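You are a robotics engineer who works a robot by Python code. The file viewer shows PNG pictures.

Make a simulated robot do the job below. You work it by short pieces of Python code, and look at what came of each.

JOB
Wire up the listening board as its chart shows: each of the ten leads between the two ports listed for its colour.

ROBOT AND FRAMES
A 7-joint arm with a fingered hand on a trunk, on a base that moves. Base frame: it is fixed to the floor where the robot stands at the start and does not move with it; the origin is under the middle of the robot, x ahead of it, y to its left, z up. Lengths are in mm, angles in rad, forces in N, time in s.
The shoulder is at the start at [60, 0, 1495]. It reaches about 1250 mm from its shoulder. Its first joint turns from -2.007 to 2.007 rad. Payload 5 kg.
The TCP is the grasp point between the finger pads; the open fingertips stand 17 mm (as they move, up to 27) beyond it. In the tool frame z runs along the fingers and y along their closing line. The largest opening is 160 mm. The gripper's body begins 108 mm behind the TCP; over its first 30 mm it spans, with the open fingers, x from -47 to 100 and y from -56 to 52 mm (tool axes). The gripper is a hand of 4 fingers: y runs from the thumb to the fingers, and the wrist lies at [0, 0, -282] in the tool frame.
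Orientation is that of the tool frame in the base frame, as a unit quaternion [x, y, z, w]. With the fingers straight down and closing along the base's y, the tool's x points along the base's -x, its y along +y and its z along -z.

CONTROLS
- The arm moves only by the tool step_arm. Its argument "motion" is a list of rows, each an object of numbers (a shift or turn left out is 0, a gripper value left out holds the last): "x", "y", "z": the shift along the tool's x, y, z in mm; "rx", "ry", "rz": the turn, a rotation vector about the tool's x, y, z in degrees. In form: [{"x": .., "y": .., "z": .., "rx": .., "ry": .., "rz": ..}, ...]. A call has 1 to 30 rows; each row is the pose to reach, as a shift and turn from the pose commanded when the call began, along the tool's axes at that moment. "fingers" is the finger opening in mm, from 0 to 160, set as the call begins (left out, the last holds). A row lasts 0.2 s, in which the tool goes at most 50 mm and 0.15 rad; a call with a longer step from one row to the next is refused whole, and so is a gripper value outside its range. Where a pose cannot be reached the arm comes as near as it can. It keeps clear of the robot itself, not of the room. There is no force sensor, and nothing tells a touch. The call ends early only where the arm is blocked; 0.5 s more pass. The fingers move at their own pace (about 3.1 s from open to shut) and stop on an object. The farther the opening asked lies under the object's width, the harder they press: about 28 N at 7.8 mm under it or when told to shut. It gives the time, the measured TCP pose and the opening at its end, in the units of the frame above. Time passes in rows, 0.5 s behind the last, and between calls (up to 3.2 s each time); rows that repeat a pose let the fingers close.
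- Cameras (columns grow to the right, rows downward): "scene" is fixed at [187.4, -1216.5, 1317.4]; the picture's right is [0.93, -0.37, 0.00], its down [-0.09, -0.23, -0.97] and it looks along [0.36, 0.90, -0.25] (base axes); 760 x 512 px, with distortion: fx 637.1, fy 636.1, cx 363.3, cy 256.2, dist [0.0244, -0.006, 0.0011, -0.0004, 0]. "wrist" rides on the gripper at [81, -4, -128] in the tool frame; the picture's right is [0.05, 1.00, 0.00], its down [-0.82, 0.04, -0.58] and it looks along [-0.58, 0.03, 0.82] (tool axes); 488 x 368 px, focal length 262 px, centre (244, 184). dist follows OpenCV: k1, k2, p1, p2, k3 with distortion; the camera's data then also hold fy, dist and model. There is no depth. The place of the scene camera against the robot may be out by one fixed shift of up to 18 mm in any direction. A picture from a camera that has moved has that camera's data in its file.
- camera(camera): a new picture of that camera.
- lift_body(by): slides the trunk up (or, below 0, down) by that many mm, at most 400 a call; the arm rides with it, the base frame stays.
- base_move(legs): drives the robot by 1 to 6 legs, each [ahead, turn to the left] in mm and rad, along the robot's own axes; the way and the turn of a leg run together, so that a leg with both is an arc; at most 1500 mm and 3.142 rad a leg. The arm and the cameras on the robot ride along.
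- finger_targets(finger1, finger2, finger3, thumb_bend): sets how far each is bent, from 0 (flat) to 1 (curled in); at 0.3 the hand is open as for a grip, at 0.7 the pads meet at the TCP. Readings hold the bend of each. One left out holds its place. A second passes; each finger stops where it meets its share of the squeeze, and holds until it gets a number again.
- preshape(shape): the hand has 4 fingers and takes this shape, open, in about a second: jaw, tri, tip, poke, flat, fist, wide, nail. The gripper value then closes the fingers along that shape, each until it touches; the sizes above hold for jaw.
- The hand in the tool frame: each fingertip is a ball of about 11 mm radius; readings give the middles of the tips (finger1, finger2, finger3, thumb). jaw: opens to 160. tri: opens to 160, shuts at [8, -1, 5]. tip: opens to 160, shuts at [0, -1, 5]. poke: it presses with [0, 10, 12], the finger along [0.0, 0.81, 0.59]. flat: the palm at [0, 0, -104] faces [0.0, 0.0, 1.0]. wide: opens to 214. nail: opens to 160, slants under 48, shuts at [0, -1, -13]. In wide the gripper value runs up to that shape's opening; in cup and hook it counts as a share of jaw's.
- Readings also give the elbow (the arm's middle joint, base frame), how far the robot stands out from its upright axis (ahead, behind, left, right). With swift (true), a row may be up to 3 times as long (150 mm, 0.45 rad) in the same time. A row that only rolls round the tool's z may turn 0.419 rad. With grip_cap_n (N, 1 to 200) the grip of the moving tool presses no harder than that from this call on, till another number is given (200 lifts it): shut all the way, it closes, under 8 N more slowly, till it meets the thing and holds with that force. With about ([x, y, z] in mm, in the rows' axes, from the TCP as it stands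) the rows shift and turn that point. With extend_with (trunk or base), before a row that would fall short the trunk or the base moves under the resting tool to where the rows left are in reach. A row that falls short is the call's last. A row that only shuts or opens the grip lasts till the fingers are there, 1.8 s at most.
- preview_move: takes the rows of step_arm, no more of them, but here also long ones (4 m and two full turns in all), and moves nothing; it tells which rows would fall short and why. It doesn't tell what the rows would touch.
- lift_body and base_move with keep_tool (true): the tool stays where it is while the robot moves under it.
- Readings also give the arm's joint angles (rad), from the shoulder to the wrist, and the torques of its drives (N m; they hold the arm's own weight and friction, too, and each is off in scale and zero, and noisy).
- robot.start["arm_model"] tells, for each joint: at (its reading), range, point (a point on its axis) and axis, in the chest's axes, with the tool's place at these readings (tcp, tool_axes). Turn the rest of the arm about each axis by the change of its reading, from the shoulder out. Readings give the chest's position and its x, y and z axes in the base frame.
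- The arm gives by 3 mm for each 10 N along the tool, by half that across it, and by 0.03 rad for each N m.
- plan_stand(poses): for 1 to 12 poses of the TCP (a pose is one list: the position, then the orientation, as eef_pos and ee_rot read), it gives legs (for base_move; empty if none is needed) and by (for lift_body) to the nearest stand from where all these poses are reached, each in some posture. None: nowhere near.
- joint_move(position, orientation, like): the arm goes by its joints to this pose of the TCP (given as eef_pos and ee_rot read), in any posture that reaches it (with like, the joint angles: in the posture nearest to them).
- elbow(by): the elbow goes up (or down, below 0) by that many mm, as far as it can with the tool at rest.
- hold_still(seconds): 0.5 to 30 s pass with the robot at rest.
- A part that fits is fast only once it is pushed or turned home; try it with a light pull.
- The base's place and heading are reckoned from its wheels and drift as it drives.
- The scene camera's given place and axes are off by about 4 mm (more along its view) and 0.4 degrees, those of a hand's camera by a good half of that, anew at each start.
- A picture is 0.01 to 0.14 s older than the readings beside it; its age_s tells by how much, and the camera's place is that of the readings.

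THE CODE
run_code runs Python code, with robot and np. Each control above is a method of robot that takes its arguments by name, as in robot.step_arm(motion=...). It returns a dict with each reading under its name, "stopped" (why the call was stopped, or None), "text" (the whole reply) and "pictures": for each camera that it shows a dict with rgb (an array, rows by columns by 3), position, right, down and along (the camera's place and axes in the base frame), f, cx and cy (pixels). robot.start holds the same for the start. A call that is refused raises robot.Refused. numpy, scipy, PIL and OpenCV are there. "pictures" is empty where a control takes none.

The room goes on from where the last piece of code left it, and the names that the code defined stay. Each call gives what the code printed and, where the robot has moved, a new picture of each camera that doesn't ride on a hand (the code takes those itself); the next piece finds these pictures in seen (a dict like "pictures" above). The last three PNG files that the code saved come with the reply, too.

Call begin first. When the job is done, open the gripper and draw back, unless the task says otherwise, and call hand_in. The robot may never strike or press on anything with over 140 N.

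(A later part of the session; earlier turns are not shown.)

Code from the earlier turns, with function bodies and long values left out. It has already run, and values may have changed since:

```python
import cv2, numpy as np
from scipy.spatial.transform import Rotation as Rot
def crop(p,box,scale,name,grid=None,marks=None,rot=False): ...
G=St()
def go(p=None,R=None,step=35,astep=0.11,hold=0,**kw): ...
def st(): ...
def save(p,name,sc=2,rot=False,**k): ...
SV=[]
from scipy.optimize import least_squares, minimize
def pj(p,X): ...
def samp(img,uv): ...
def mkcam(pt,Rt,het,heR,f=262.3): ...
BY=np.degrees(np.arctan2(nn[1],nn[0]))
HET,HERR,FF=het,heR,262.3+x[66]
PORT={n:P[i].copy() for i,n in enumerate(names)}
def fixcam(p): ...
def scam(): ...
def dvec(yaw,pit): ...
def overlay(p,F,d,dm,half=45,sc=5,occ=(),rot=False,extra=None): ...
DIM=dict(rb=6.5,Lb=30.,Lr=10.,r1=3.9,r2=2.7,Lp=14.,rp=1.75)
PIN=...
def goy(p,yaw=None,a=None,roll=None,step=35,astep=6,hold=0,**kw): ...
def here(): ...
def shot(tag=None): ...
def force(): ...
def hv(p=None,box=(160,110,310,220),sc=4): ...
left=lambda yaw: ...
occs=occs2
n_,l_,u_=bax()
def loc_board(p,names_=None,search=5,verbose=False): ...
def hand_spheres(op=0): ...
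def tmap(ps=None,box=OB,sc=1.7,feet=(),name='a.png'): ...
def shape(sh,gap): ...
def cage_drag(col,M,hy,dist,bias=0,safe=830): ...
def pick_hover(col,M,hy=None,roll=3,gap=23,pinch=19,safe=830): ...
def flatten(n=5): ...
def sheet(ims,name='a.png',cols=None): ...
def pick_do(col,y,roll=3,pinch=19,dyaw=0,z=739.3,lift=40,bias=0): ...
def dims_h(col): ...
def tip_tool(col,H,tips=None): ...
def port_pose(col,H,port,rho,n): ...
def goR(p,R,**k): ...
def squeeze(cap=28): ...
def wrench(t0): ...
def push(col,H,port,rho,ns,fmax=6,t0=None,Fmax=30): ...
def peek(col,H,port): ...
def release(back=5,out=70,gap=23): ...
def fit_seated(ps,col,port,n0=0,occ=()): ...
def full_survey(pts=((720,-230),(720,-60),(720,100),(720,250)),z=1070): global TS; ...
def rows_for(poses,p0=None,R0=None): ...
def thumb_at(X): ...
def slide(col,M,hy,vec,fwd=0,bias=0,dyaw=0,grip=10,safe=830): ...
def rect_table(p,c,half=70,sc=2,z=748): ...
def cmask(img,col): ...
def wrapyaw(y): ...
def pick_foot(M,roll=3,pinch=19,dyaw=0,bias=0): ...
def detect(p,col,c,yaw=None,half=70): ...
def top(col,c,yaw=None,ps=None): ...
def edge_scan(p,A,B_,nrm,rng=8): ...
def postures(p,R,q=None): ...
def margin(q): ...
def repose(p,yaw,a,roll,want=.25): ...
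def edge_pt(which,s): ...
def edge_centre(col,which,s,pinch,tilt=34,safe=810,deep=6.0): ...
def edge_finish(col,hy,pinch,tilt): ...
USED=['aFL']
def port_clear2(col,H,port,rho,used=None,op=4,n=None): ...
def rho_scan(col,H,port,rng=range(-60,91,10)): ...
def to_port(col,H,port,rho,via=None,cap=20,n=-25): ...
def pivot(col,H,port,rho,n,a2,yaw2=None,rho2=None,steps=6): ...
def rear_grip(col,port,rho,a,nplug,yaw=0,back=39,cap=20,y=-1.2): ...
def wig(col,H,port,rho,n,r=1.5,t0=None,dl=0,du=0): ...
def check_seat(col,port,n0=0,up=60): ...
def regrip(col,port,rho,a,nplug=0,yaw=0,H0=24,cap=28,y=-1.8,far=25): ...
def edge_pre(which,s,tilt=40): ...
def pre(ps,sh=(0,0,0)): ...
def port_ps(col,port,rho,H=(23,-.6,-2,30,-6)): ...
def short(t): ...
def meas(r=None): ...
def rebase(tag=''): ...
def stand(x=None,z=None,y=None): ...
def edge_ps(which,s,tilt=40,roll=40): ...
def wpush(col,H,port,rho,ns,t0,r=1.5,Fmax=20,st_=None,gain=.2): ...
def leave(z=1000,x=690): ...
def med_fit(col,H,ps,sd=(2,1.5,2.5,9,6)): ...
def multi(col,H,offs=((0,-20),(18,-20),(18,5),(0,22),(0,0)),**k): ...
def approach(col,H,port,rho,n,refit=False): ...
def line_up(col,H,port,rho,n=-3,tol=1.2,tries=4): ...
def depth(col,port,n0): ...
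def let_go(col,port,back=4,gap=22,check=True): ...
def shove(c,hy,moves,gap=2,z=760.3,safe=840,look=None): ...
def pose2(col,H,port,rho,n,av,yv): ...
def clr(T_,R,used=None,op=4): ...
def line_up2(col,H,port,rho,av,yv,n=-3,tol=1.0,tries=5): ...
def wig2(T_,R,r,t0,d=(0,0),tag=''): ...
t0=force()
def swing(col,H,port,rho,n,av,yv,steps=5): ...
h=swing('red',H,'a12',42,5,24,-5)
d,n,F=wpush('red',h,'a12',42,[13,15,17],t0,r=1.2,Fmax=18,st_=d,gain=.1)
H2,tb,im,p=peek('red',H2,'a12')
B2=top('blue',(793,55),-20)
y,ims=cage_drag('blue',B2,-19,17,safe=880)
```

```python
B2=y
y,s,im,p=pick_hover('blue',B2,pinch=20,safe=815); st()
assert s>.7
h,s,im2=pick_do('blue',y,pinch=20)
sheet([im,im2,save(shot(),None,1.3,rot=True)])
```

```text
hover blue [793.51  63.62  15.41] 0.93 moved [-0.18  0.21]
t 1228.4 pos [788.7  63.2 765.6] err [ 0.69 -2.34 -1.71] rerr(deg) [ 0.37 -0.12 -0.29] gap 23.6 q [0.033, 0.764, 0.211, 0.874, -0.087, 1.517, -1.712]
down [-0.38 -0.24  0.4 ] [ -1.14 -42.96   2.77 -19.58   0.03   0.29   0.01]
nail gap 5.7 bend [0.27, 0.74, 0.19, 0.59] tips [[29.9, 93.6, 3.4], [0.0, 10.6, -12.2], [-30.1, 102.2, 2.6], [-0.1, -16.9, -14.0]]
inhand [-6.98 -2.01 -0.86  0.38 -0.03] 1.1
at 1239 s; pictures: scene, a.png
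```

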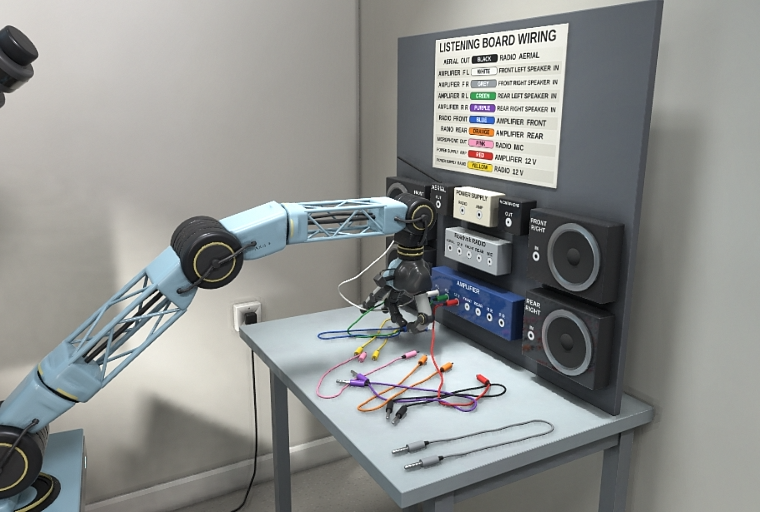

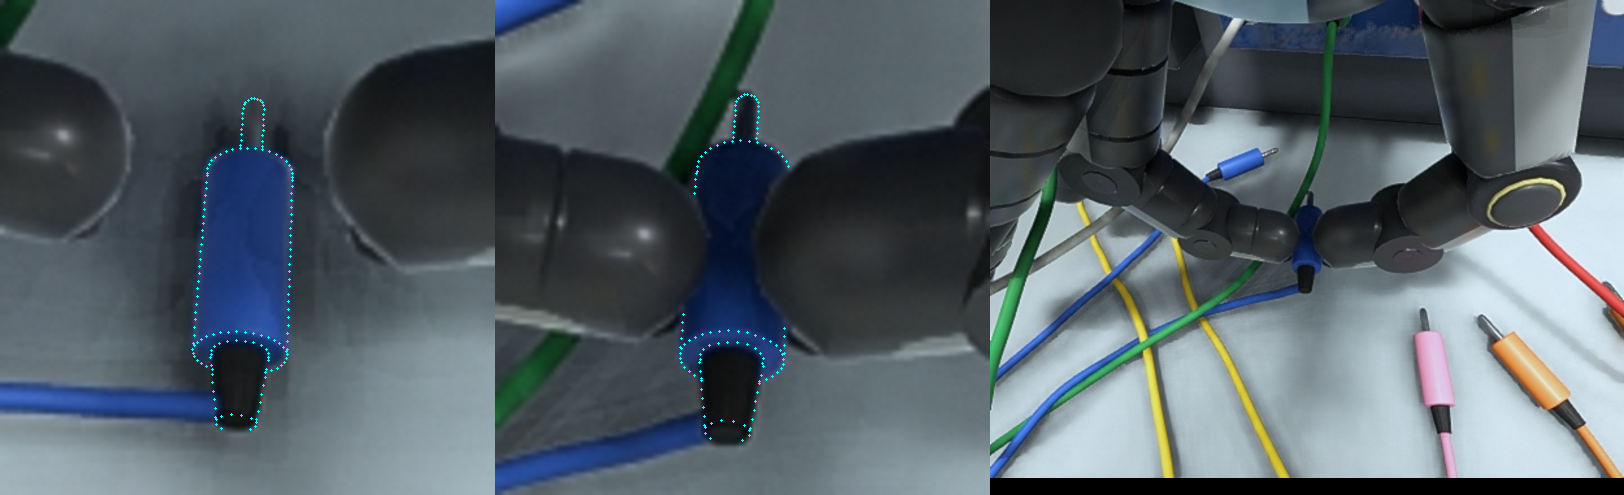

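```python
def edge_opts(ss,tilt=41,zs=(675,720,760)):
    z0=G.last['chest position'][2]
    for z in zs: print(z,[(s_,short(pre(edge_ps('F',s_,tilt),(0,0,z0-z)))) for s_ in ss])
goy([770,45,830],step=10); goy([720,40,860],-10,0,3,step=10); a1=crop(scam(),(300,240,520,400),3.5,None)
goy([600,110,825],-83,0,8,step=12,astep=5); st()
edge_opts((240,200,160,120,40,0))
sheet([a1,crop(scam(),(240,240,460,400),3.5,None)])
```

```text
t 1245.5 pos [600.1 109.4 824.3] err [ 1.08 -1.95 -3.11] rerr(deg) [ 0.07  0.28 -0.16] gap 130.7 q [-0.197, 0.236, -0.03, 1.581, 0.002, 1.189, 0.047]
675 [(240, '10B'), (200, '8,9,10,11B'), (160, '8,9,10,11,12,13,14,15B'), (120, '8,9,10,11,12,13,14,15,16,17,18,19B'), (40, '8,9,10,11,12,13,14,15,16,17,18,19B'), (0, '9,10,13B')]
720 [(240, 'ok'), (200, 'ok'), (160, 'ok'), (120, '9,10B'), (40, 'ok'), (0, '14B')]
760 [(240, 'ok'), (200, 'ok'), (160, 'ok'), (120, '12B'), (40, '13B'), (0, '13,14,15,16,17,18,19P')]
at 1246 s; pictures: scene, a.png
```

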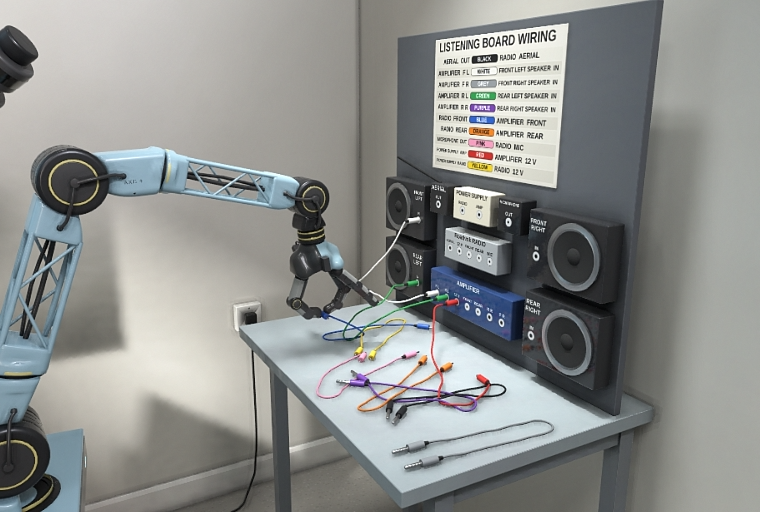

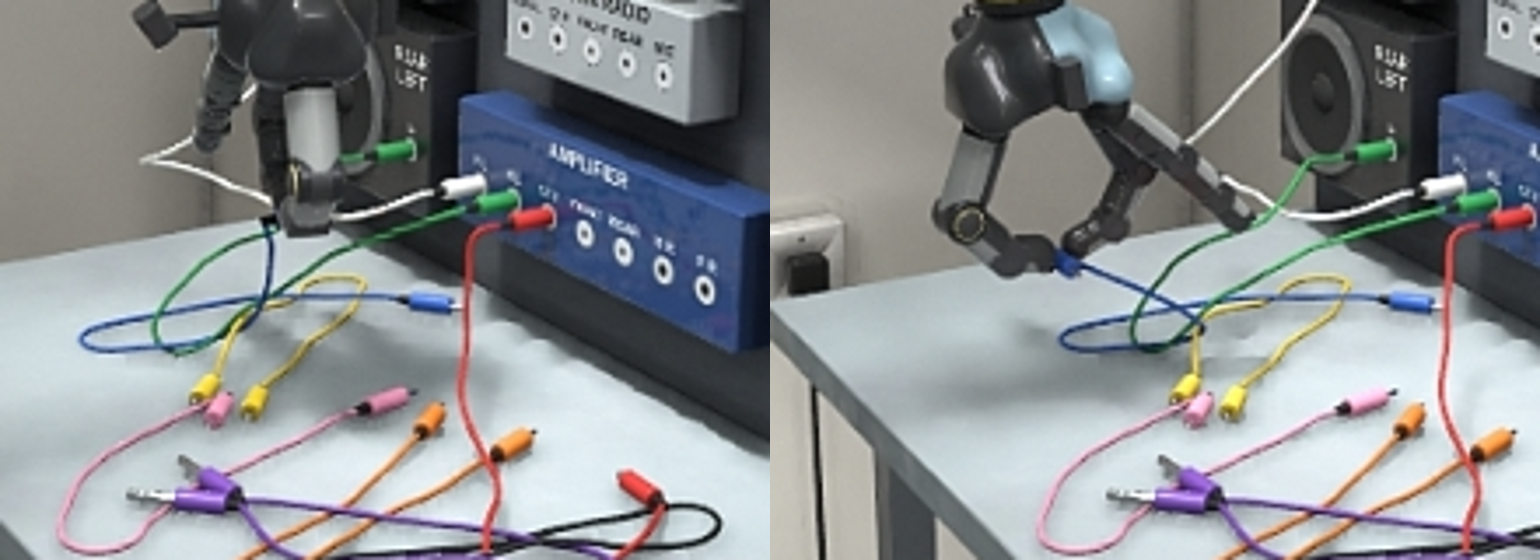

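```python
stand(z=730); r=pre(edge_ps('F',200,42)); print(r); assert r=='ok'
H,ims=edge_centre('blue','F',200,21,tilt=42,safe=805,deep=6.5)
rho_scan('blue',H,'aF',range(20,71,5))
sheet(ims)
```

```text
trunk kept to [ 0.3 -0.1 -0.1] [ 0.06  0.28 -0.  ] [-102.6, -1.0, 0.001] 729.1 None
ok
t 1251.1 pos [461.1 146.1 752. ] err [ 1.72 -1.6  -2.77] rerr(deg) [ 0.06 -0.07  0.03] gap 130.3 q [-0.12, -0.155, 0.23, 2.416, -0.553, 0.23, 0.745]
edge scan [1.6 1.  1.8 1.6 1.6 0.8 1.8 1.6 1.6]
press -3.315208553515765
eased -2.029220781977767 12.3
gap 8.7
inhand [21.67 -0.99  1.92 41.5  -3.65] 1.16 | alt [(np.float64(1.13), [20.6, -1.5, 0.4, 32.9, -6.3])]
[(20, (2.8, 3, -0.8, 1)), (25, (7.0, 0, 2.5, 1)), (30, (6.7, 3, 5.8, 1)), (35, (0.5, 3, 8.8, 1)), (40, (-0.9, 3, 11.3, 1)), (45, (-0.9, 3, 13.6, 1)), (50, (-0.9, 3, 15.7, 1)), (55, (-0.9, 3, 17.5, 1)), (60, (-0.9, 3, 19.1, 1)), (65, (-0.9, 3, 20.7, 1)), (70, (-0.9, 3, 22.0, 1))]
at 1267 s; pictures: scene, a.png
```

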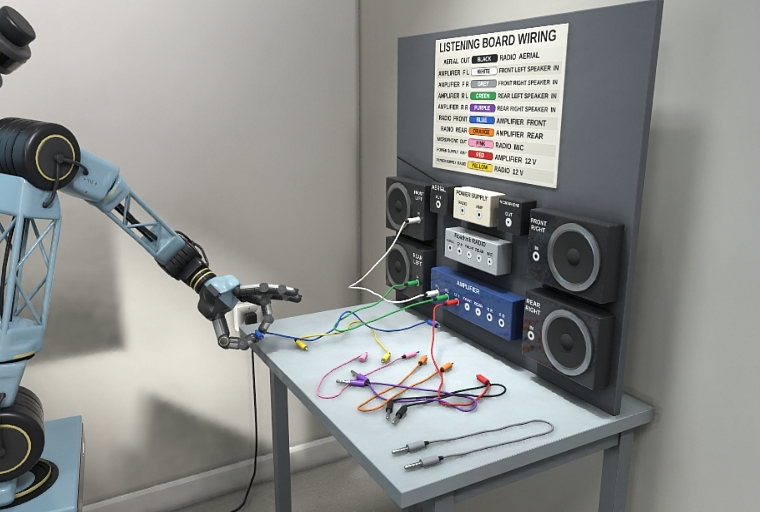

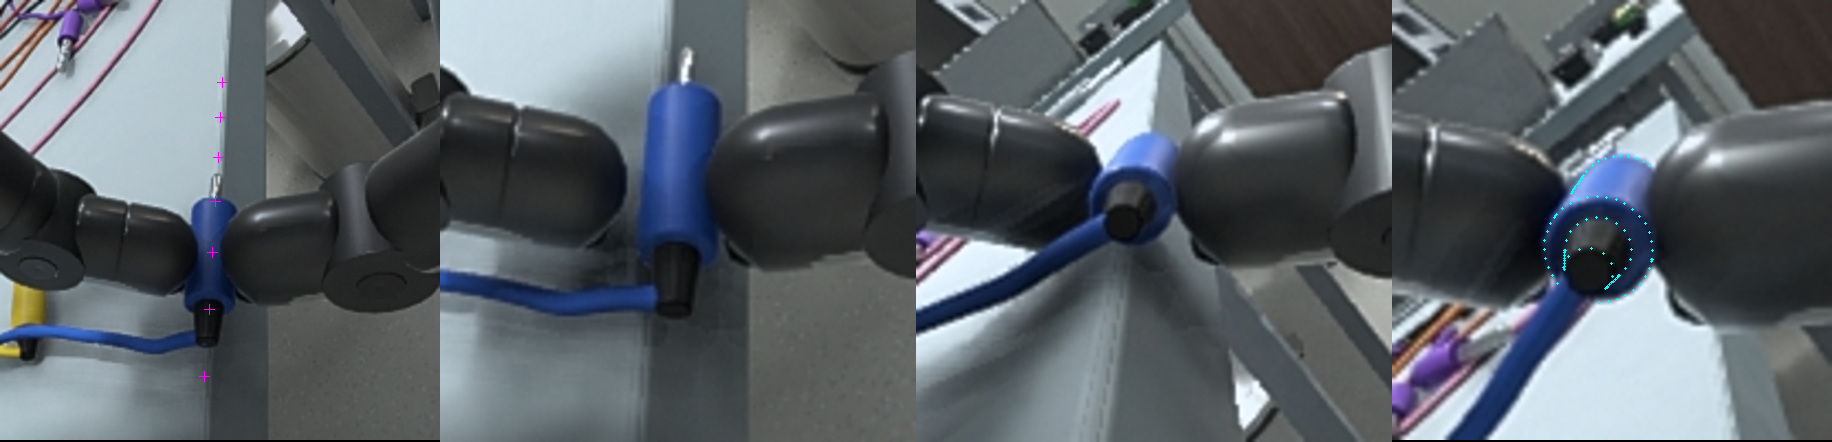

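```python
def carry(col,H,port,rho,via,cap=22,n=-40,av=None,offs=((0,14),(16,14),(30,0),(16,-12),(0,0)),sgn=1,sd=(2,1.5,2.5,7,5)):
    goy(here()+[40,0,30],a=20,roll=15,step=12,astep=4) if G.p[0]<560 else None
    for v in via: goy(*v,step=15,astep=5)
    squeeze(cap); G.tips=G.last['fingertips']; h=np.array(H,float); h[3]=max(h[3],av or 0)
    T_,R=port_pose(col,h,port,rho,n); goR(T_-n_*35,R,step=15,astep=.08); goR(T_,R,step=12,hold=2); st()
    H,s,im=multi(col,H,offs=[(sgn*a,b) for a,b in offs],sd=sd); p=shot()
    return H,[im,save(p,None,1.3,rot=True)]
stand(z=700)
print(pre(port_ps('blue','aF',30,H)))
H,ims=carry('blue',H,'aF',30,[([600,80,850],-45,30,20),([720,0,880],BY,38,30)])
sheet(ims)
```

```text
trunk kept to [-0.7  1.2  0.8] [ 0.07 -0.11 -0.19] [-102.6, -1.0, 0.001] 700.7 None
row 4 (row 4: the arm would meet the robot's body; short by 7.0 mm and 0.035 rad; another postu
gap 6.7
fingers gap 131.3 bend [0.01, 0.73, 0.0, 0.59] tips [[30.4, 126.0, -16.4], [-0.2, 13.3, -12.4], [-29.7, 125.4, -16.4], [-0.3, -16.7, -14.3]]
t 1281.6 pos [842.8  -6.5 839.1] err [-0.01 -3.14 -1.05] rerr(deg) [-0.11 -0.02 -0.41] gap 131.3 q [0.401, 0.517, 0.312, 1.386, 0.73, 0.744, -2.136]
inhand [22.45 -0.77  3.05 40.21 -2.09] 0.93 | alt [(np.float64(0.93), [21.8, -1.1, 2.0, 32.7, -4.0])]
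at 1286 s; pictures: scene, a.png
```

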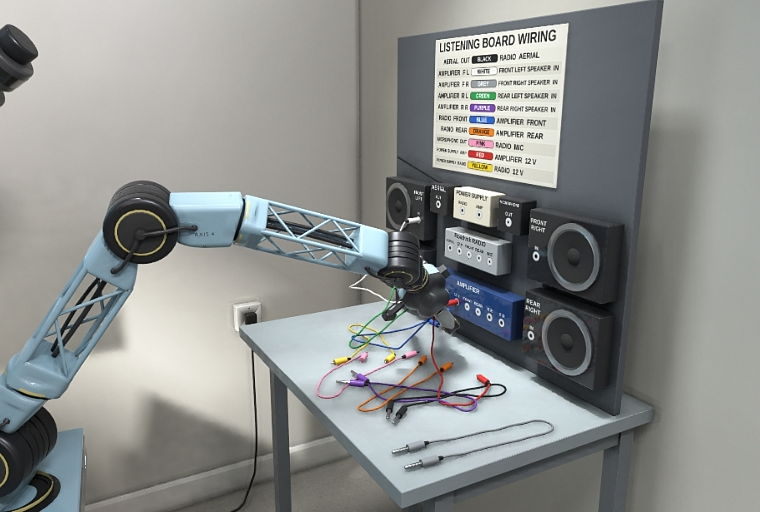

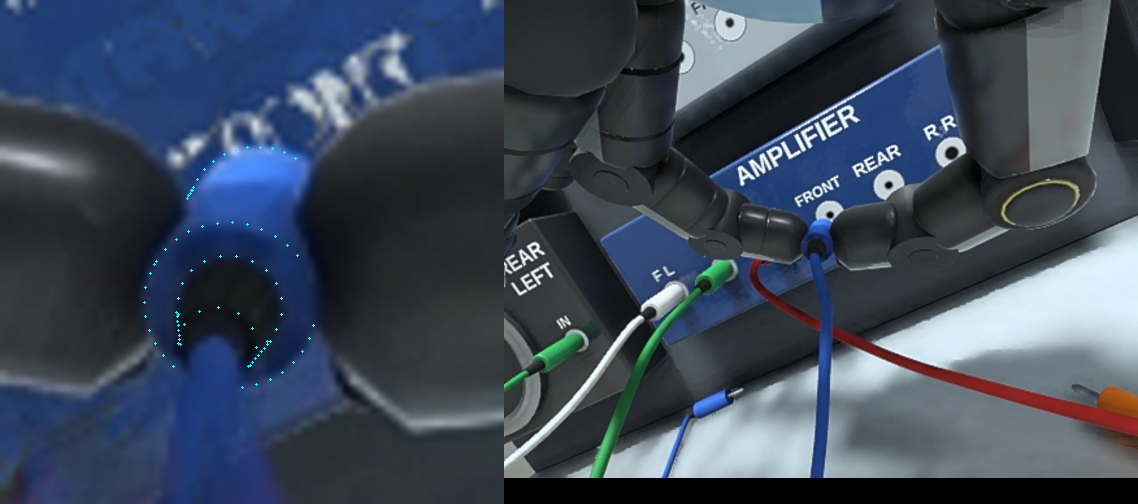

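```python
for rho in (27,30,33): print(rho,[(yv,port_clear2('blue',[*H[:4],yv],'aF',rho)) for yv in (-2,-4,-6)])
H,tb,im=line_up2('blue',H,'aF',29,H[3],-4); 
p=shot(); sheet([im,crop(p,(205,150,285,230),6,None,rot=True)])
```

```text
27 [(-2, (8.1, 3, 5.0, 1)), (-4, (7.3, 0, 5.0, 1)), (-6, (5.8, 0, 5.0, 1))]
30 [(-2, (4.7, 3, 7.0, 1)), (-4, (6.9, 3, 6.9, 1)), (-6, (5.8, 0, 7.0, 1))]
33 [(-2, (0.1, 3, 8.9, 1)), (-4, (2.9, 3, 8.9, 1)), (-6, (5.8, 0, 8.9, 1))]
inhand [22.67 -0.91  3.15 40.31 -3.07] 0.9 | alt []
tip n,l,u [-7.57 -2.53  0.86] dir deg [0.59 0.79] hand off [ 2.26 -4.25 -2.09]
tip n,l,u [-3.18 -0.21 -1.44] dir deg [0.59 0.79] hand off [ 2.15 -4.32 -3.73]
tip n,l,u [-4.76  0.07  0.76] dir deg [0.59 0.79] hand off [ 0.44 -4.29 -3.17]
at 1289 s; pictures: scene, a.png
```

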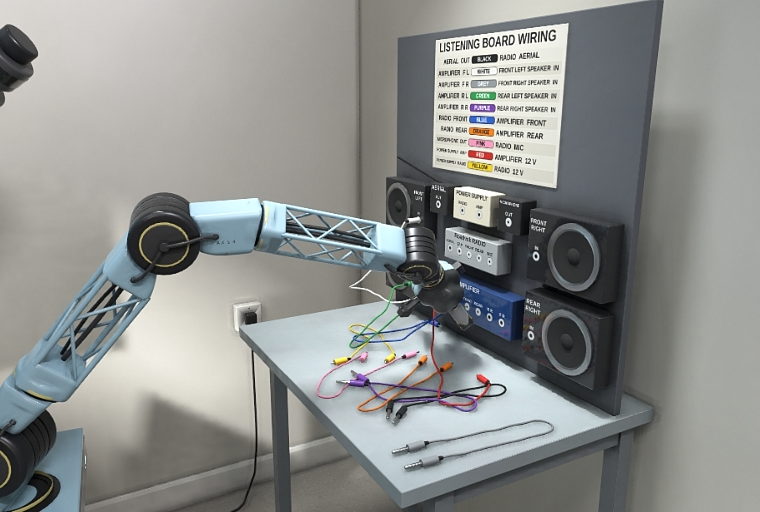

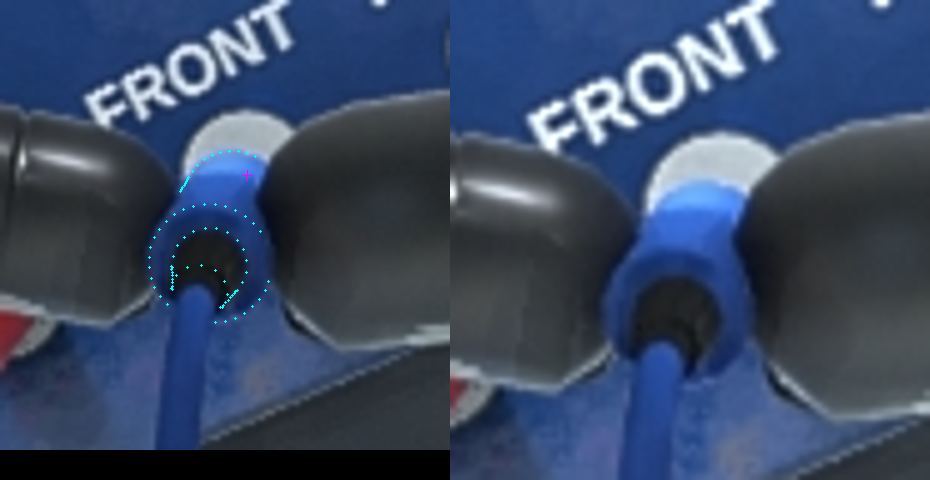

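```python
print(DIM,PIN)
sheet([save(p,None,2.2,rot=True,marks=pj(p,np.array(list(PORT.values()))))])
```

```text
{'rb': 6.4, 'Lb': 30.0, 'Lr': 10.0, 'r1': 3.9, 'r2': 2.7, 'Lp': 14.0, 'rp': 1.75} {'black': (30, 3.2), 'white': (30, 3.2), 'grey': (30, 3.2), 'green': (30, 3.2), 'purple': (30, 3.2), 'blue': (14, 1.65), 'orange': (14, 1.65), 'pink': (14, 1.75), 'red': (9.5, 2.75), 'yellow': (9.5, 2.75)}
at 1289 s; pictures: a.png
```

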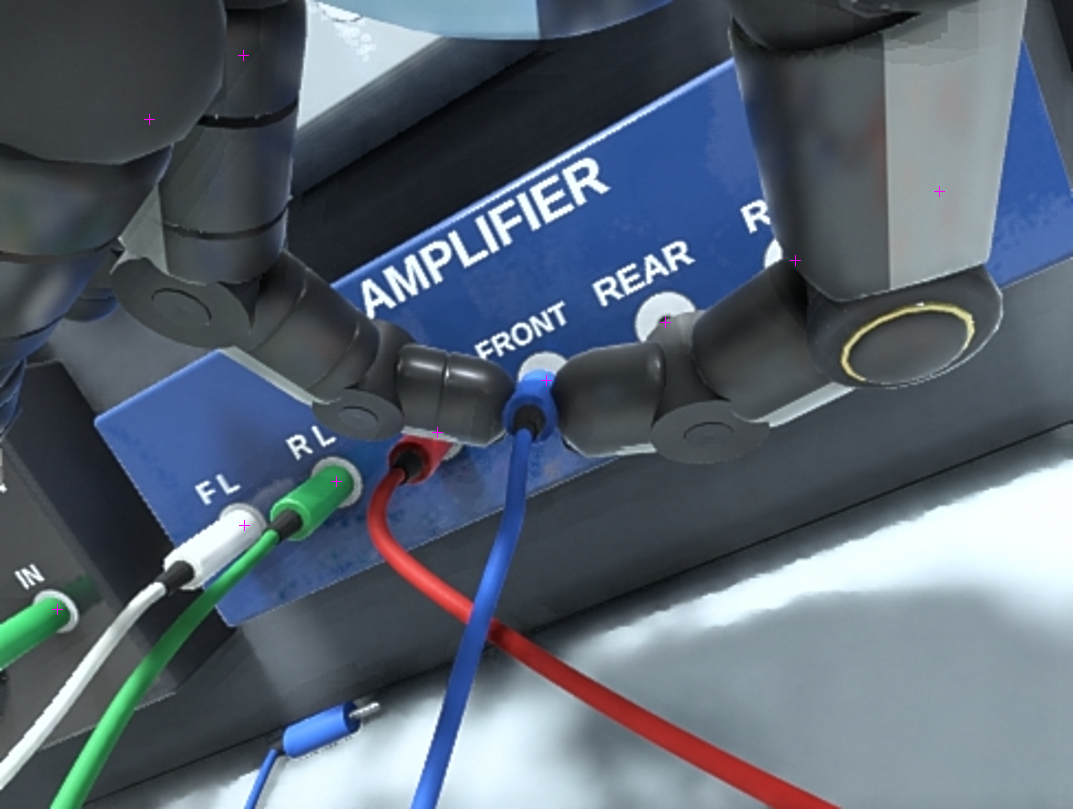

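```python
def arc_pts(p,R0,rng=2.6):
    img=p['rgb'].astype(float).min(2); mx=p['rgb'].astype(float).max(2); pm,Rm=p['meas']; S=hand_spheres(0 if G.last['shape']=='fingers' else 4); C=pm+Rm.apply(S[:,:3]); ok=S[:,4]<4; C=C[ok]; rad=S[ok,3]+1.5
    out=[]; rs_=np.arange(-rng-1,rng+1.01,.2); cam=np.array(p['position'])
    for nme,X in PORT.items():
        c=pj(p,X)
        if not(5<c[0]<483 and 5<c[1]<363) or np.linalg.norm(X-cam)>330 or (X-cam)@np.array(p['along'])<50: continue
        for t in np.arange(0,2*np.pi,np.pi/24):
            e=np.cos(t)*l_+np.sin(t)*u_; P=X+e*R0; V=(cam-P)/np.linalg.norm(cam-P); u=C-P; a=np.maximum(u@V,0)
            if (np.linalg.norm(u-a[:,None]*V,axis=1)<rad).any(): continue
            uv=pj(p,X+(R0+rs_)[:,None]*e)
            if uv.min()<1 or uv[:,0].max()>486 or uv[:,1].max()>366: continue
            v=samp(img,uv); g=v[:-6]-v[6:]; k=g.argmax()
            if k in (0,len(g)-1) or g[k]<22: continue
            if samp(mx,uv)[k]-v[k]>.28*v[k]+8: continue
            w=np.maximum(g-.6*g[k],0); w[np.abs(np.arange(len(g))-k)>5]=0; r=R0+(w@rs_[3:-3])/w.sum()
            out.append((nme,e,pj(p,X+r*e),r))
    return out
pp=[q for q in SV if 'meas0' in q and q.get('tag')!='tab'][-12:]
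for q in pp[::2]:
    A=arc_pts(q,10); by={}
    for nme,e,uv,r in A: by.setdefault(nme,[]).append(r)
    print({k:(len(v),round(np.median(v),2)) for k,v in by.items() if len(v)>10})
```

```text
{'sRL': (33, np.float64(9.25)), 'rAer': (48, np.float64(8.71)), 'aRL': (25, np.float64(9.1)), 'a12': (48, np.float64(9.17)), 'aF': (29, np.float64(9.12))}
{'sRL': (34, np.float64(9.3)), 'aRL': (27, np.float64(9.09)), 'a12': (48, np.float64(9.19)), 'aF': (27, np.float64(9.05))}
{'sRL': (35, np.float64(8.68)), 'aFL': (22, np.float64(8.92)), 'aRL': (16, np.float64(8.97)), 'a12': (48, np.float64(9.2))}
{'sRL': (35, np.float64(9.11)), 'rAer': (15, np.float64(8.81)), 'r12': (47, np.float64(8.74)), 'rF': (47, np.float64(8.73)), 'aFL': (38, np.float64(8.98)), 'aRL': (33, np.float64(8.97)), 'a12': (29, np.float64(9.15)), 'aFR': (16, np.float64(9.03))}
{'sRL': (36, np.float64(8.44)), 'aFL': (11, np.float64(8.97)), 'a12': (35, np.float64(9.0)), 'aF': (48, np.float64(9.09))}
{'sRL': (36, np.float64(8.26)), 'aFL': (39, np.float64(8.79)), 'a12': (27, np.float64(8.89)), 'aF': (48, np.float64(9.12))}
at 1289 s; pictures: none, as the robot has not moved
```

```python
loc_board_old=loc_board
def RR(nme): return 8.73 if nme[0]=='r' else 9.05
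def loc_board(p,names_=None,search=5,verbose=False):
    pm,Rm=p['meas']; A=arc_pts(p,9.0); cnt={}
    for a in A: cnt[a[0]]=cnt.get(a[0],0)+1
    A=[a for a in A if cnt[a[0]]>=7]
    if len(A)<8:
        if verbose: print('loc: nothing')
        return pm,Rm,0,0
    names=sorted({a[0] for a in A}); idx=np.array([names.index(a[0]) for a in A]); X=np.array([PORT[a[0]] for a in A]); E=np.array([a[1] for a in A]); uv=np.array([a[2] for a in A]); R0=np.array([RR(a[0]) for a in A])
    Tn=np.cross(n_,E); t=pj(p,X+E*9+Tn*.3)-pj(p,X+E*9); t/=np.linalg.norm(t,axis=1)[:,None]; nn=np.c_[-t[:,1],t[:,0]]
    def f(y):
        cam=mkcam(pm+y[:3],Rot.from_rotvec(y[3:6])*Rm,HET,HERR,FF)
        return np.r_[((pj(cam,X+E*(R0+y[6:][idx])[:,None])-uv)*nn).sum(1)/.3,y[:3]/1.0,y[3:6]/.002,y[6:]/.1]
    y=least_squares(f,np.zeros(6+len(names)),loss='soft_l1').x; y=least_squares(f,y,loss='cauchy').x; r=f(y)[:len(A)]*.3
    if verbose: print('loc',{k:cnt[k] for k in names},y[:3].round(2),np.degrees(y[3:6]).round(2),'mad',round(np.median(np.abs(r)),2))
    p['meas0']=p['meas']; p['meas']=(pm+y[:3],Rot.from_rotvec(y[3:6])*Rm); fixcam(p); return (*p['meas'],len(names),r.std())
for q in pp[::2]:
    q2={k:v for k,v in q.items() if not isinstance(k,tuple)}; old=q['meas'][0]-q['meas0'][0]; q2['meas']=q['meas0']; fixcam(q2); print('old',old.round(2),end=' '); loc_board(q2,verbose=True)
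H,tb,im=line_up2('blue',H,'aF',29,H[3],-4,tol=.8); sheet([im])
```

```text
old [ 1.3  -1.31  0.73] loc {'a12': 48, 'aF': 29, 'aRL': 29, 'rAer': 48, 'sRL': 36} [ 0.96 -1.38  0.7 ] [-0.1  -0.02 -0.01] mad 0.08
old [ 0.02 -1.26 -0.44] loc {'a12': 48, 'aF': 24, 'aRL': 27, 'sRL': 35} [ 0.15 -1.36 -0.51] [-0.08  0.01  0.1 ] mad 0.07
old [ 0.05 -0.88 -0.03] loc {'a12': 48, 'aFL': 24, 'aRL': 17, 'sRL': 36} [ 0.89 -0.87 -0.2 ] [-0.14  0.01  0.04] mad 0.09
old [ 1.14 -0.7  -0.48] loc {'a12': 28, 'aFL': 37, 'aFR': 20, 'aRL': 35, 'r12': 48, 'rAer': 17, 'rF': 48, 'sRL': 37} [ 1.18 -0.73 -0.56] [-0.06 -0.11  0.01] mad 0.08
old [ 0.38 -1.13  0.66] loc {'a12': 37, 'aF': 48, 'aFL': 8, 'sRL': 35} [ 1.03 -0.96  0.37] [-0.19 -0.01 -0.07] mad 0.11
old [ 0.02 -0.43 -0.27] loc {'a12': 27, 'aF': 48, 'aFL': 36, 'sRL': 37} [ 1.24 -0.21 -0.54] [0.02 0.03 0.02] mad 0.08
loc {'aF': 17, 'aFL': 36, 'aR': 32, 'aRL': 33, 'aRR': 8, 'sRL': 32} [-0.48  0.39  0.53] [-0.01  0.01  0.08] mad 0.08
inhand [22.79 -0.69  3.17 40.25 -2.11] 0.87 | alt []
tip n,l,u [-7.72  1.27  1.11] dir deg [1.48 1.3 ] hand off [ 1.61 -3.53 -2.63]
loc {'aF': 19, 'aFL': 29, 'aR': 34, 'aRL': 35, 'aRR': 10, 'sRL': 36} [1.37 0.04 0.61] [-0.04 -0.02  0.05] mad 0.07
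tip n,l,u [-2.98 -0.03 -0.61] dir deg [1.48 1.3 ] hand off [ 1.66 -3.46 -3.39]
at 1290 s; pictures: scene, a.png
```

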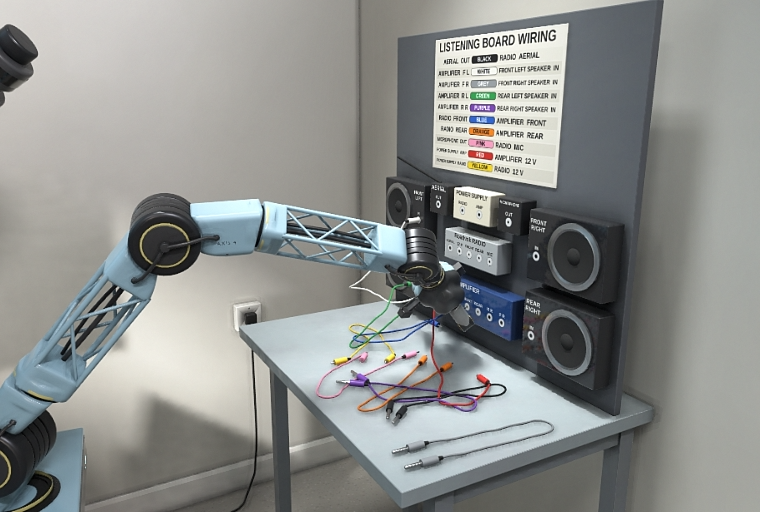

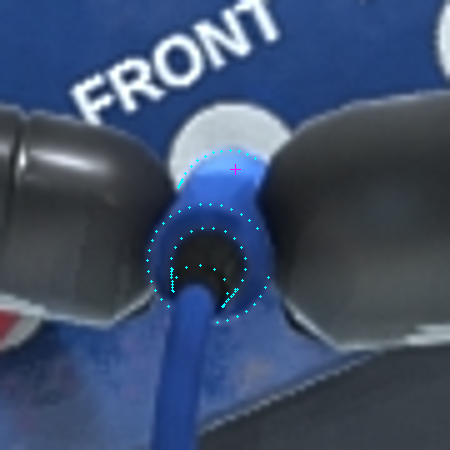

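```python
H[4]=-2.7
t0=force(); ims=[]
for n,r in ((-1,0),(1,.6),(3,.8),(5,.8),(7,.8)):
    e,F=wig2(*pose2('blue',H,'aF',29,n,H[3],-4),r,t0,tag=n); ims.append(hv(box=(195,130,295,230),sc=3))
    if F[0]>9: break
H2,tb,im,p=peek('blue',H,'aF'); sheet(ims+[im])
```

```text
-1 lag [-0.5  1.3  0.7] F [ 0. -0.  1.]
1 lag [ 0.1 -0.2  0.1] F [-0.  0. -1.]
3 lag [-0.5 -0.4  0.3] F [-0. -0.  1.]
5 lag [-1.6 -0.9  1. ] F [ 1. -0.  1.]
7 lag [-0.7 -1.5  1. ] F [ 1. -0.  1.]
loc {'a12': 12, 'aF': 13, 'aFL': 33, 'aR': 25, 'aRL': 31, 'sRL': 29} [ 0.59  1.35 -0.23] [ 0.01 -0.01  0.1 ] mad 0.07
inhand [24.62 -0.56  3.12 33.05 -1.71] 1.02 | alt [(np.float64(0.87), [25.3, -0.8, 3.8, 41.1, -2.6])]
tip n,l,u [ 8.88 -2.01  5.64] dir deg [-1.68  7.73] hand off [ 1.76 -3.72 -2.6 ]
at 1298 s; pictures: scene, a.png
```

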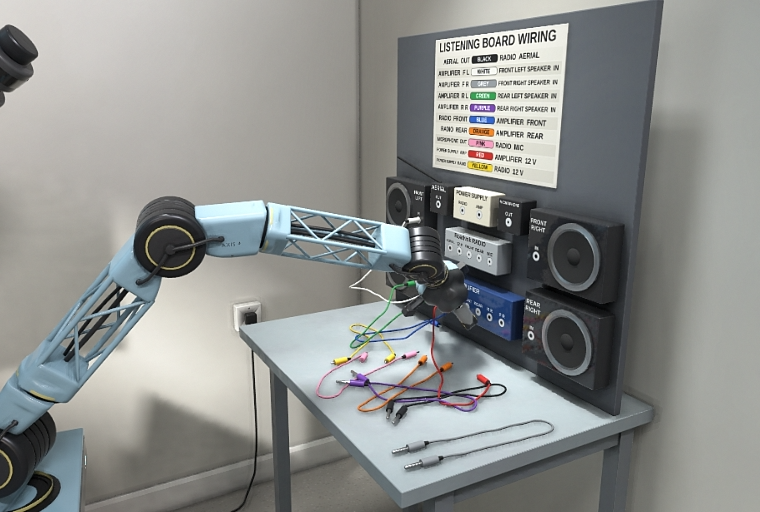

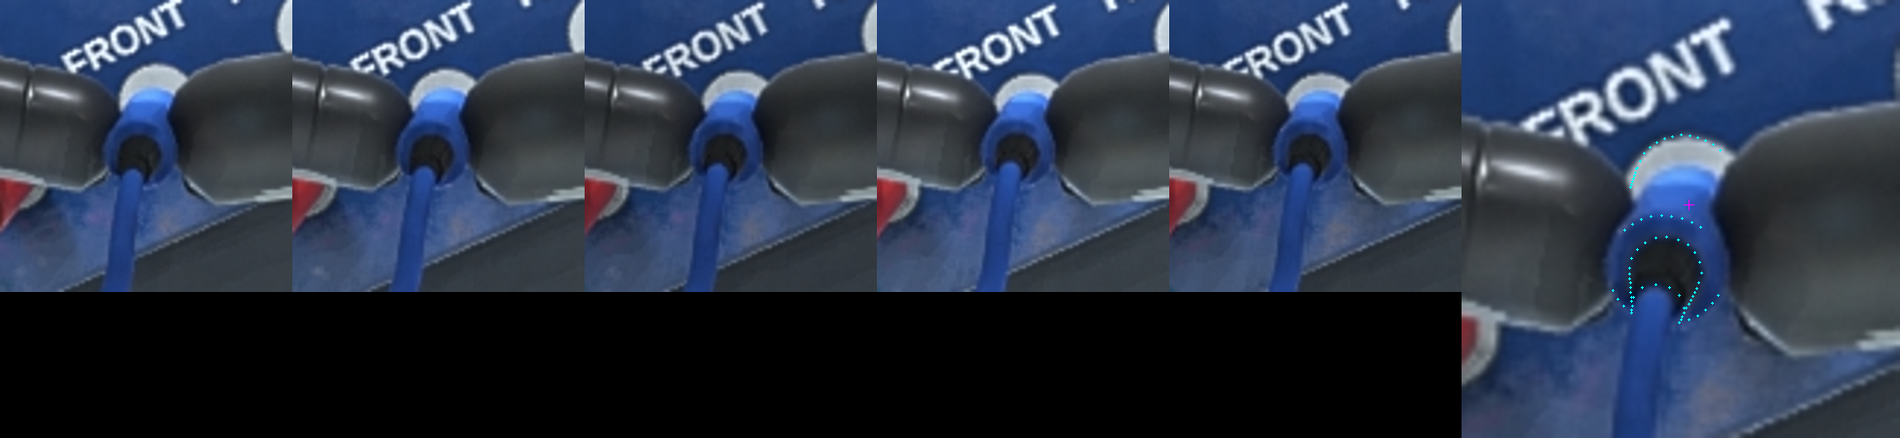

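```python
h=np.array([*H[:4],-4.])
d,n,F=wpush('blue',h,'aF',29,[9,11,13,15,17,19,21,23],t0,r=1.2,Fmax=15,gain=.1)
sheet([hv(box=(195,130,295,230),sc=4)])
```

```text
9 lag [-1.7 -0.8  1.8] F [2. 0. 1.]
11 lag [-2.5 -1.6  2.5] F [5. 0. 1.]
13 lag [-2.8 -0.9  1. ] F [ 8.  1. -0.]
15 lag [-0.9 -1.7  0.5] F [ 5. -0.  1.]
17 lag [-2.6 -1.6  1.2] F [ 4. -0. -0.]
19 lag [-1.7 -2.7  1.9] F [ 6.  1. -0.]
21 lag [-3.3 -1.4  2.5] F [ 7.  1. -0.]
23 lag [-2.6 -2.5  3.2] F [ 5.  1. -3.]
at 1311 s; pictures: scene, a.png
```

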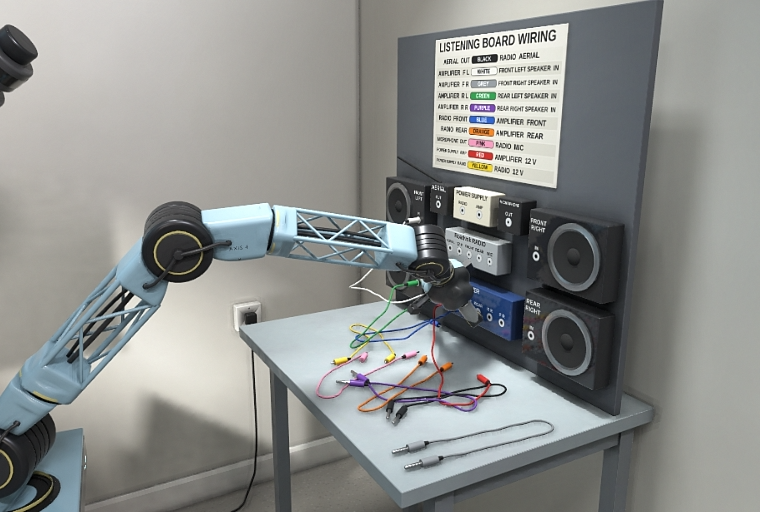

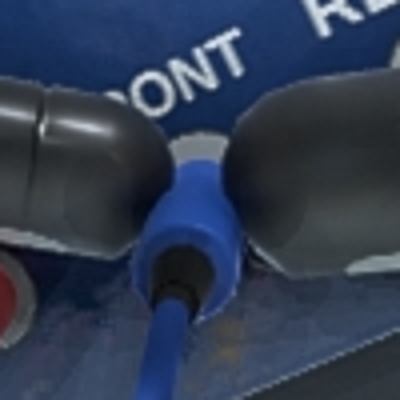

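```python
go(G.p-n_*2-u_*2,hold=1); go(fingers=22,grip_cap_n=200,hold=3)
go(G.p-n_*14,step=6,hold=2); p=shot(); loc_board(p,verbose=True)
x,s,m=fit_seated([p],'blue','aF',n0=-3,occ=occs(p)); print(x,s); sheet([overlay(p,*m,half=40,sc=6,rot=True),crop(p,(205,150,285,230),6,None,rot=True)])
```

```text
loc {'a12': 8, 'aF': 33, 'aFL': 32, 'aR': 38, 'aRL': 35, 'aRR': 12, 'sRL': 30} [2.18 0.61 0.58] [ 0.12 -1.41  0.  ] mad 0.07
[-3.83 -0.01 -0.33  0.69  2.83] 0.7974696814041984
at 1315 s; pictures: scene, a.png
```

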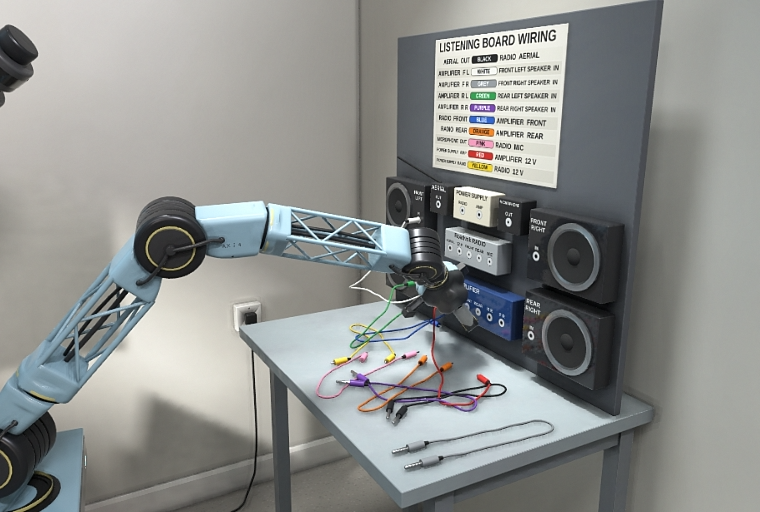

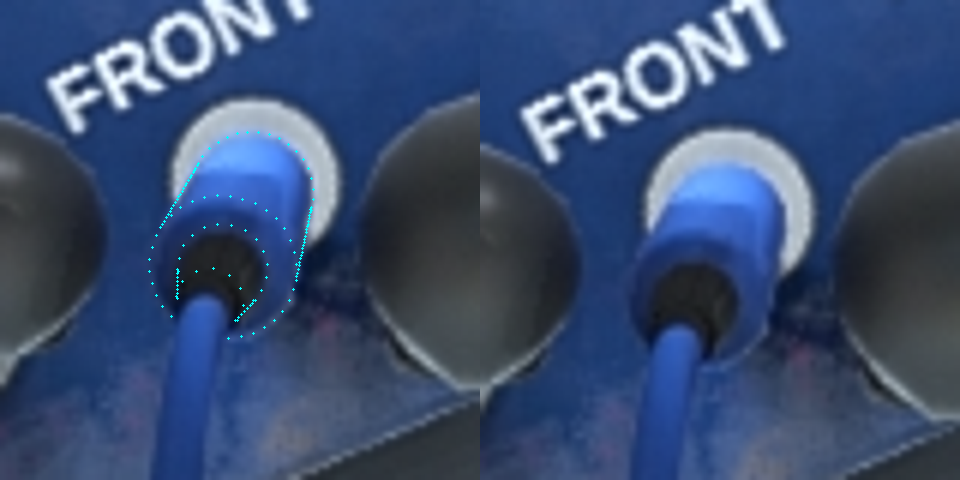

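```python
def regrip(col,port,rho,a,nplug=0,yaw=0,H0=24,cap=28,y=-.7,far=0,o=-.5):
    hb=np.array([H0,y,o,a,yaw]); n=dims_h(col)['Lp']+nplug
    T_,R=port_pose(col,hb,port,rho,n); print('clear',port_clear2(col,hb,port,rho))
    if far: goR(T_-n_*far,R,step=12)
    goR(T_,R,step=6,astep=.05,hold=3)
    p=shot(); pm,Rm,_,_=loc_board(p,verbose=True); G.off=pm-G.p; goR(T_,R,hold=2)
    t0=force(); go(fingers=0,grip_cap_n=cap,hold=4); g=G.last['finger_gap']; flatten(); print('gap',g,wrench(t0).round(1))
    return hb,n,t0
hb,n,t0=regrip('blue','aF',29,36,-4,yaw=-4); ims=[hv(box=(195,130,295,230),sc=4)]
d,n,F=wpush('blue',hb,'aF',29,n+np.array([3,5,7,9,11]),t0,r=1.5,Fmax=16,gain=.1)
sheet(ims+[hv(box=(195,130,295,230),sc=4)])
```

```text
clear (8.5, 0, 3.2, 1)
loc {'a12': 9, 'aF': 28, 'aFL': 39, 'aFR': 10, 'aR': 48, 'aRL': 32, 'sRL': 30} [0.2  0.03 0.56] [-0.06 -0.    0.18] mad 0.09
gap 6.8 [-1.9  0.7 -1.6]
12.7 lag [-2.5  0.7 -0.6] F [ 6. -0. -0.]
14.7 lag [-3.6 -0.3  0.1] F [10.  0. -0.]
16.7 lag [-2.8 -0.2  0.5] F [ 6.  0. -0.]
18.7 lag [-3.9  0.2 -0.9] F [ 9. -0.  1.]
20.7 lag [-5.4  0.3 -1. ] F [13.  0.  2.]
at 1329 s; pictures: scene, a.png
```

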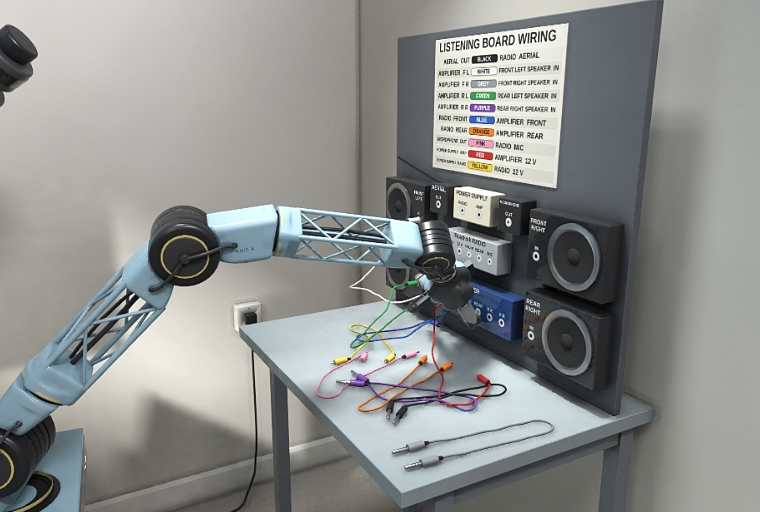

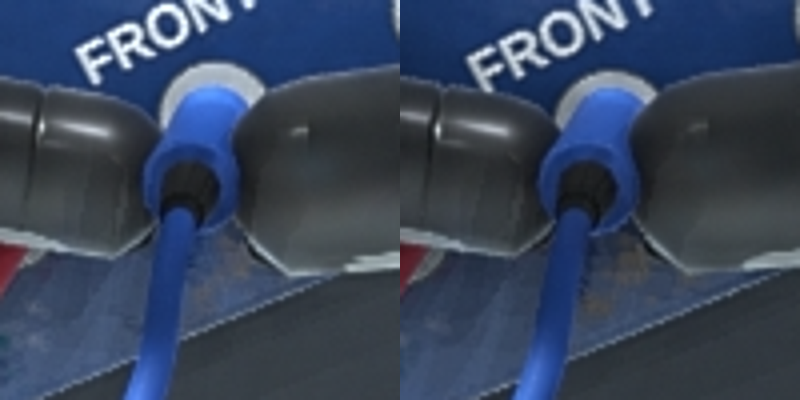

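```python
d,n,F=wpush('blue',hb,'aF',29,[22.5,24],t0,r=1.2,Fmax=16,gain=.1,st_=d)
x,ims=let_go('blue','aF',back=5); sheet(ims,'b.png')
if x[0]>-1.2:
    USED.append('aF'); leave(); full_survey(pts=((680,-200),(680,-40),(680,120))); tmap()
```

```text
22.5 lag [-7.4  0.7 -1.6] F [18.  0.  2.]
loc {'a12': 35, 'aF': 34, 'aFL': 39, 'aRL': 33, 'rF': 48, 'rR': 16, 'sRL': 34} [-0.04 -0.67  0.75] [-0.04 -0.09  0.05] mad 0.06
loc {'a12': 35, 'aF': 34, 'aFL': 38, 'aFR': 13, 'aR': 48, 'aRL': 34, 'r12': 7, 'rF': 47, 'rMic': 47, 'rR': 47} [-0.23  0.63  1.13] [ 0.11 -0.15  0.07] mad 0.08
seat [ 0.43  0.11 -0.09 -0.52  0.68] 1.0
at 1355 s; pictures: scene, b.png, a.png
```

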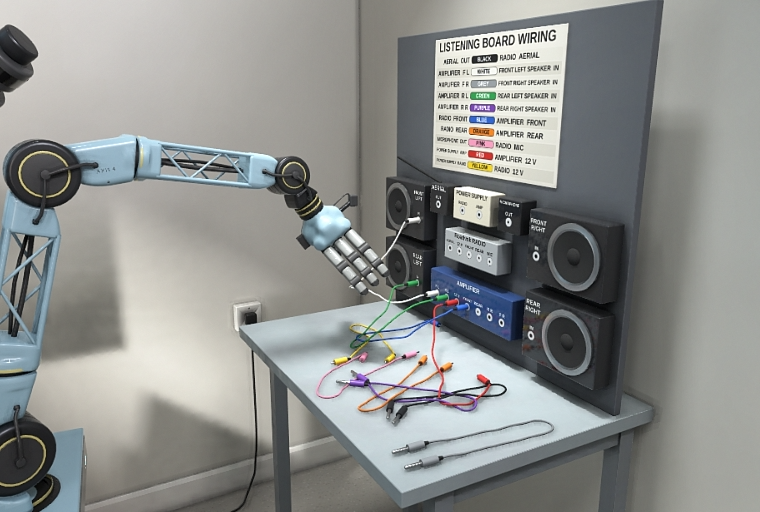

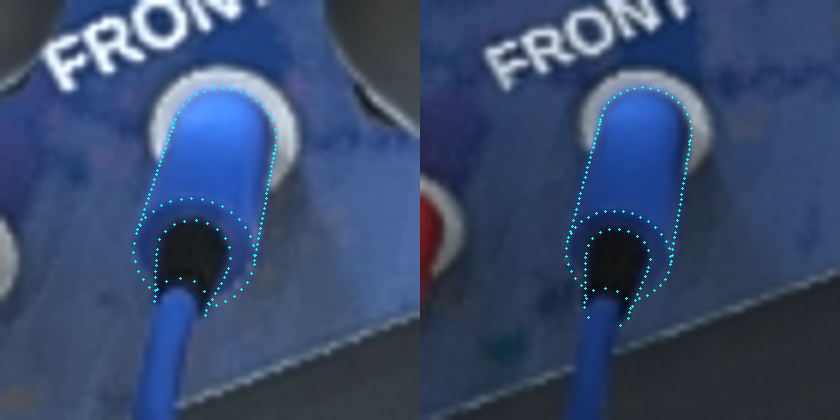

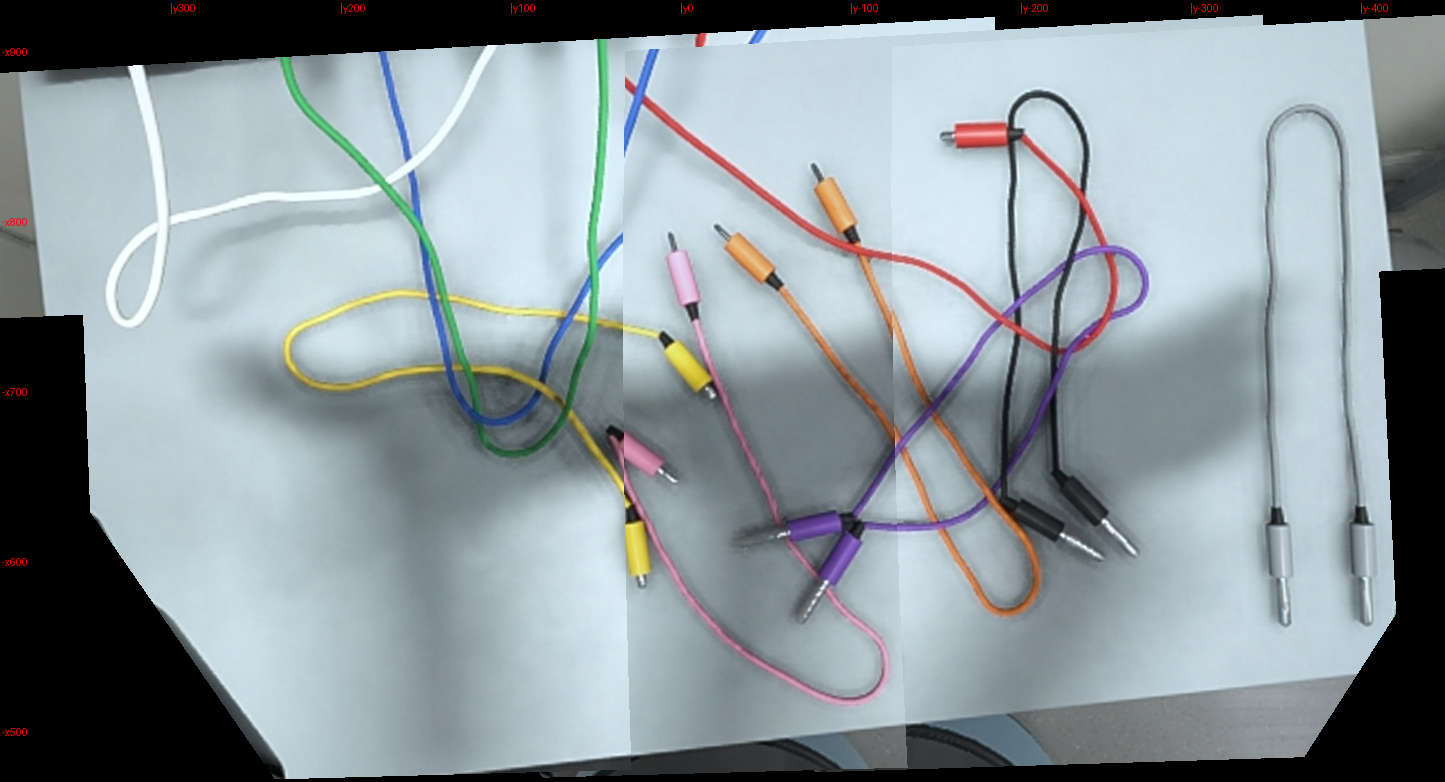

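```python
O1=top('orange',(810,-88),27); O2=top('orange',(780,-42),45)
c=O1[:2]+left(O1[2])[:2]*19+dvec(O1[2],0)[:2]*17
goy([740,-60,930],-200,0,0)
ims=shove(c,O1[2]+90-360,[dvec(-58,0)*30,dvec(-58,0)*26],look=[('orange',O1)],safe=890,z=761)
goy([780,-100,900],step=25); full_survey(pts=((730,-110),)); O1=top('orange',(820,-110),-10)
sheet(ims,'b.png'); tmap(box=(570,-300,920,100),sc=2.5,feet=[pick_foot(O1,pinch=21)])
```

```text
orange [807.68 -91.04  29.01] 1.41
orange [777.27 -41.06  46.41] 1.43
Traceback (most recent call last):
  File "code117", line 3, in shove
    c=np.r_[c[:2],0]+left(hy)*1.2; goy([*c[:2],safe],hy,0,0); goy([*c[:2],790],step=15,hold=2); st(); ims=[]
                                   ~~~^^^^^^^^^^^^^^^^^^^^^^
  File "code20", line 11, in goy
    r=run_poses(ps+[ps[-1]]*hold,**kw); G.yaw,G.a,G.roll=yaw,a,roll
  File "code48", line 11, in run_poses
    if (G.R.inv()*poses[-1][1]).magnitude()>.15 or np.linalg.norm(poses[-1][0]-G.p)>80: check_path(poses)
                                                                                        ~~~~~~~~~~^^^^^^^
  File "code48", line 8, in check_path
    if not t.startswith('every row'): raise RuntimeError('preview: '+t[:400])
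                                      ^^^^^^^^^^^^^^^^^^^^^^^^^^^^^^^^^^^^^^^
RuntimeError: preview: would fall short: row 6, 7 (row 6: joint 6 at its end (1 is at the shoulder); short by 13.0 mm and 0.105 rad; the last pose is in reach with the trunk moved by 50.0 mm; with extend_with the robot looks for a place from which the rows are in reach)
fingertips at the last pose, as now bent (base frame): [[728.0, -145.0, 895.0], [808.0, -67.0, 883.0], [698.0, -93.0, 895.0], [822.0, -59.0, 886.0]]
at 1365 s; pictures: scene
```

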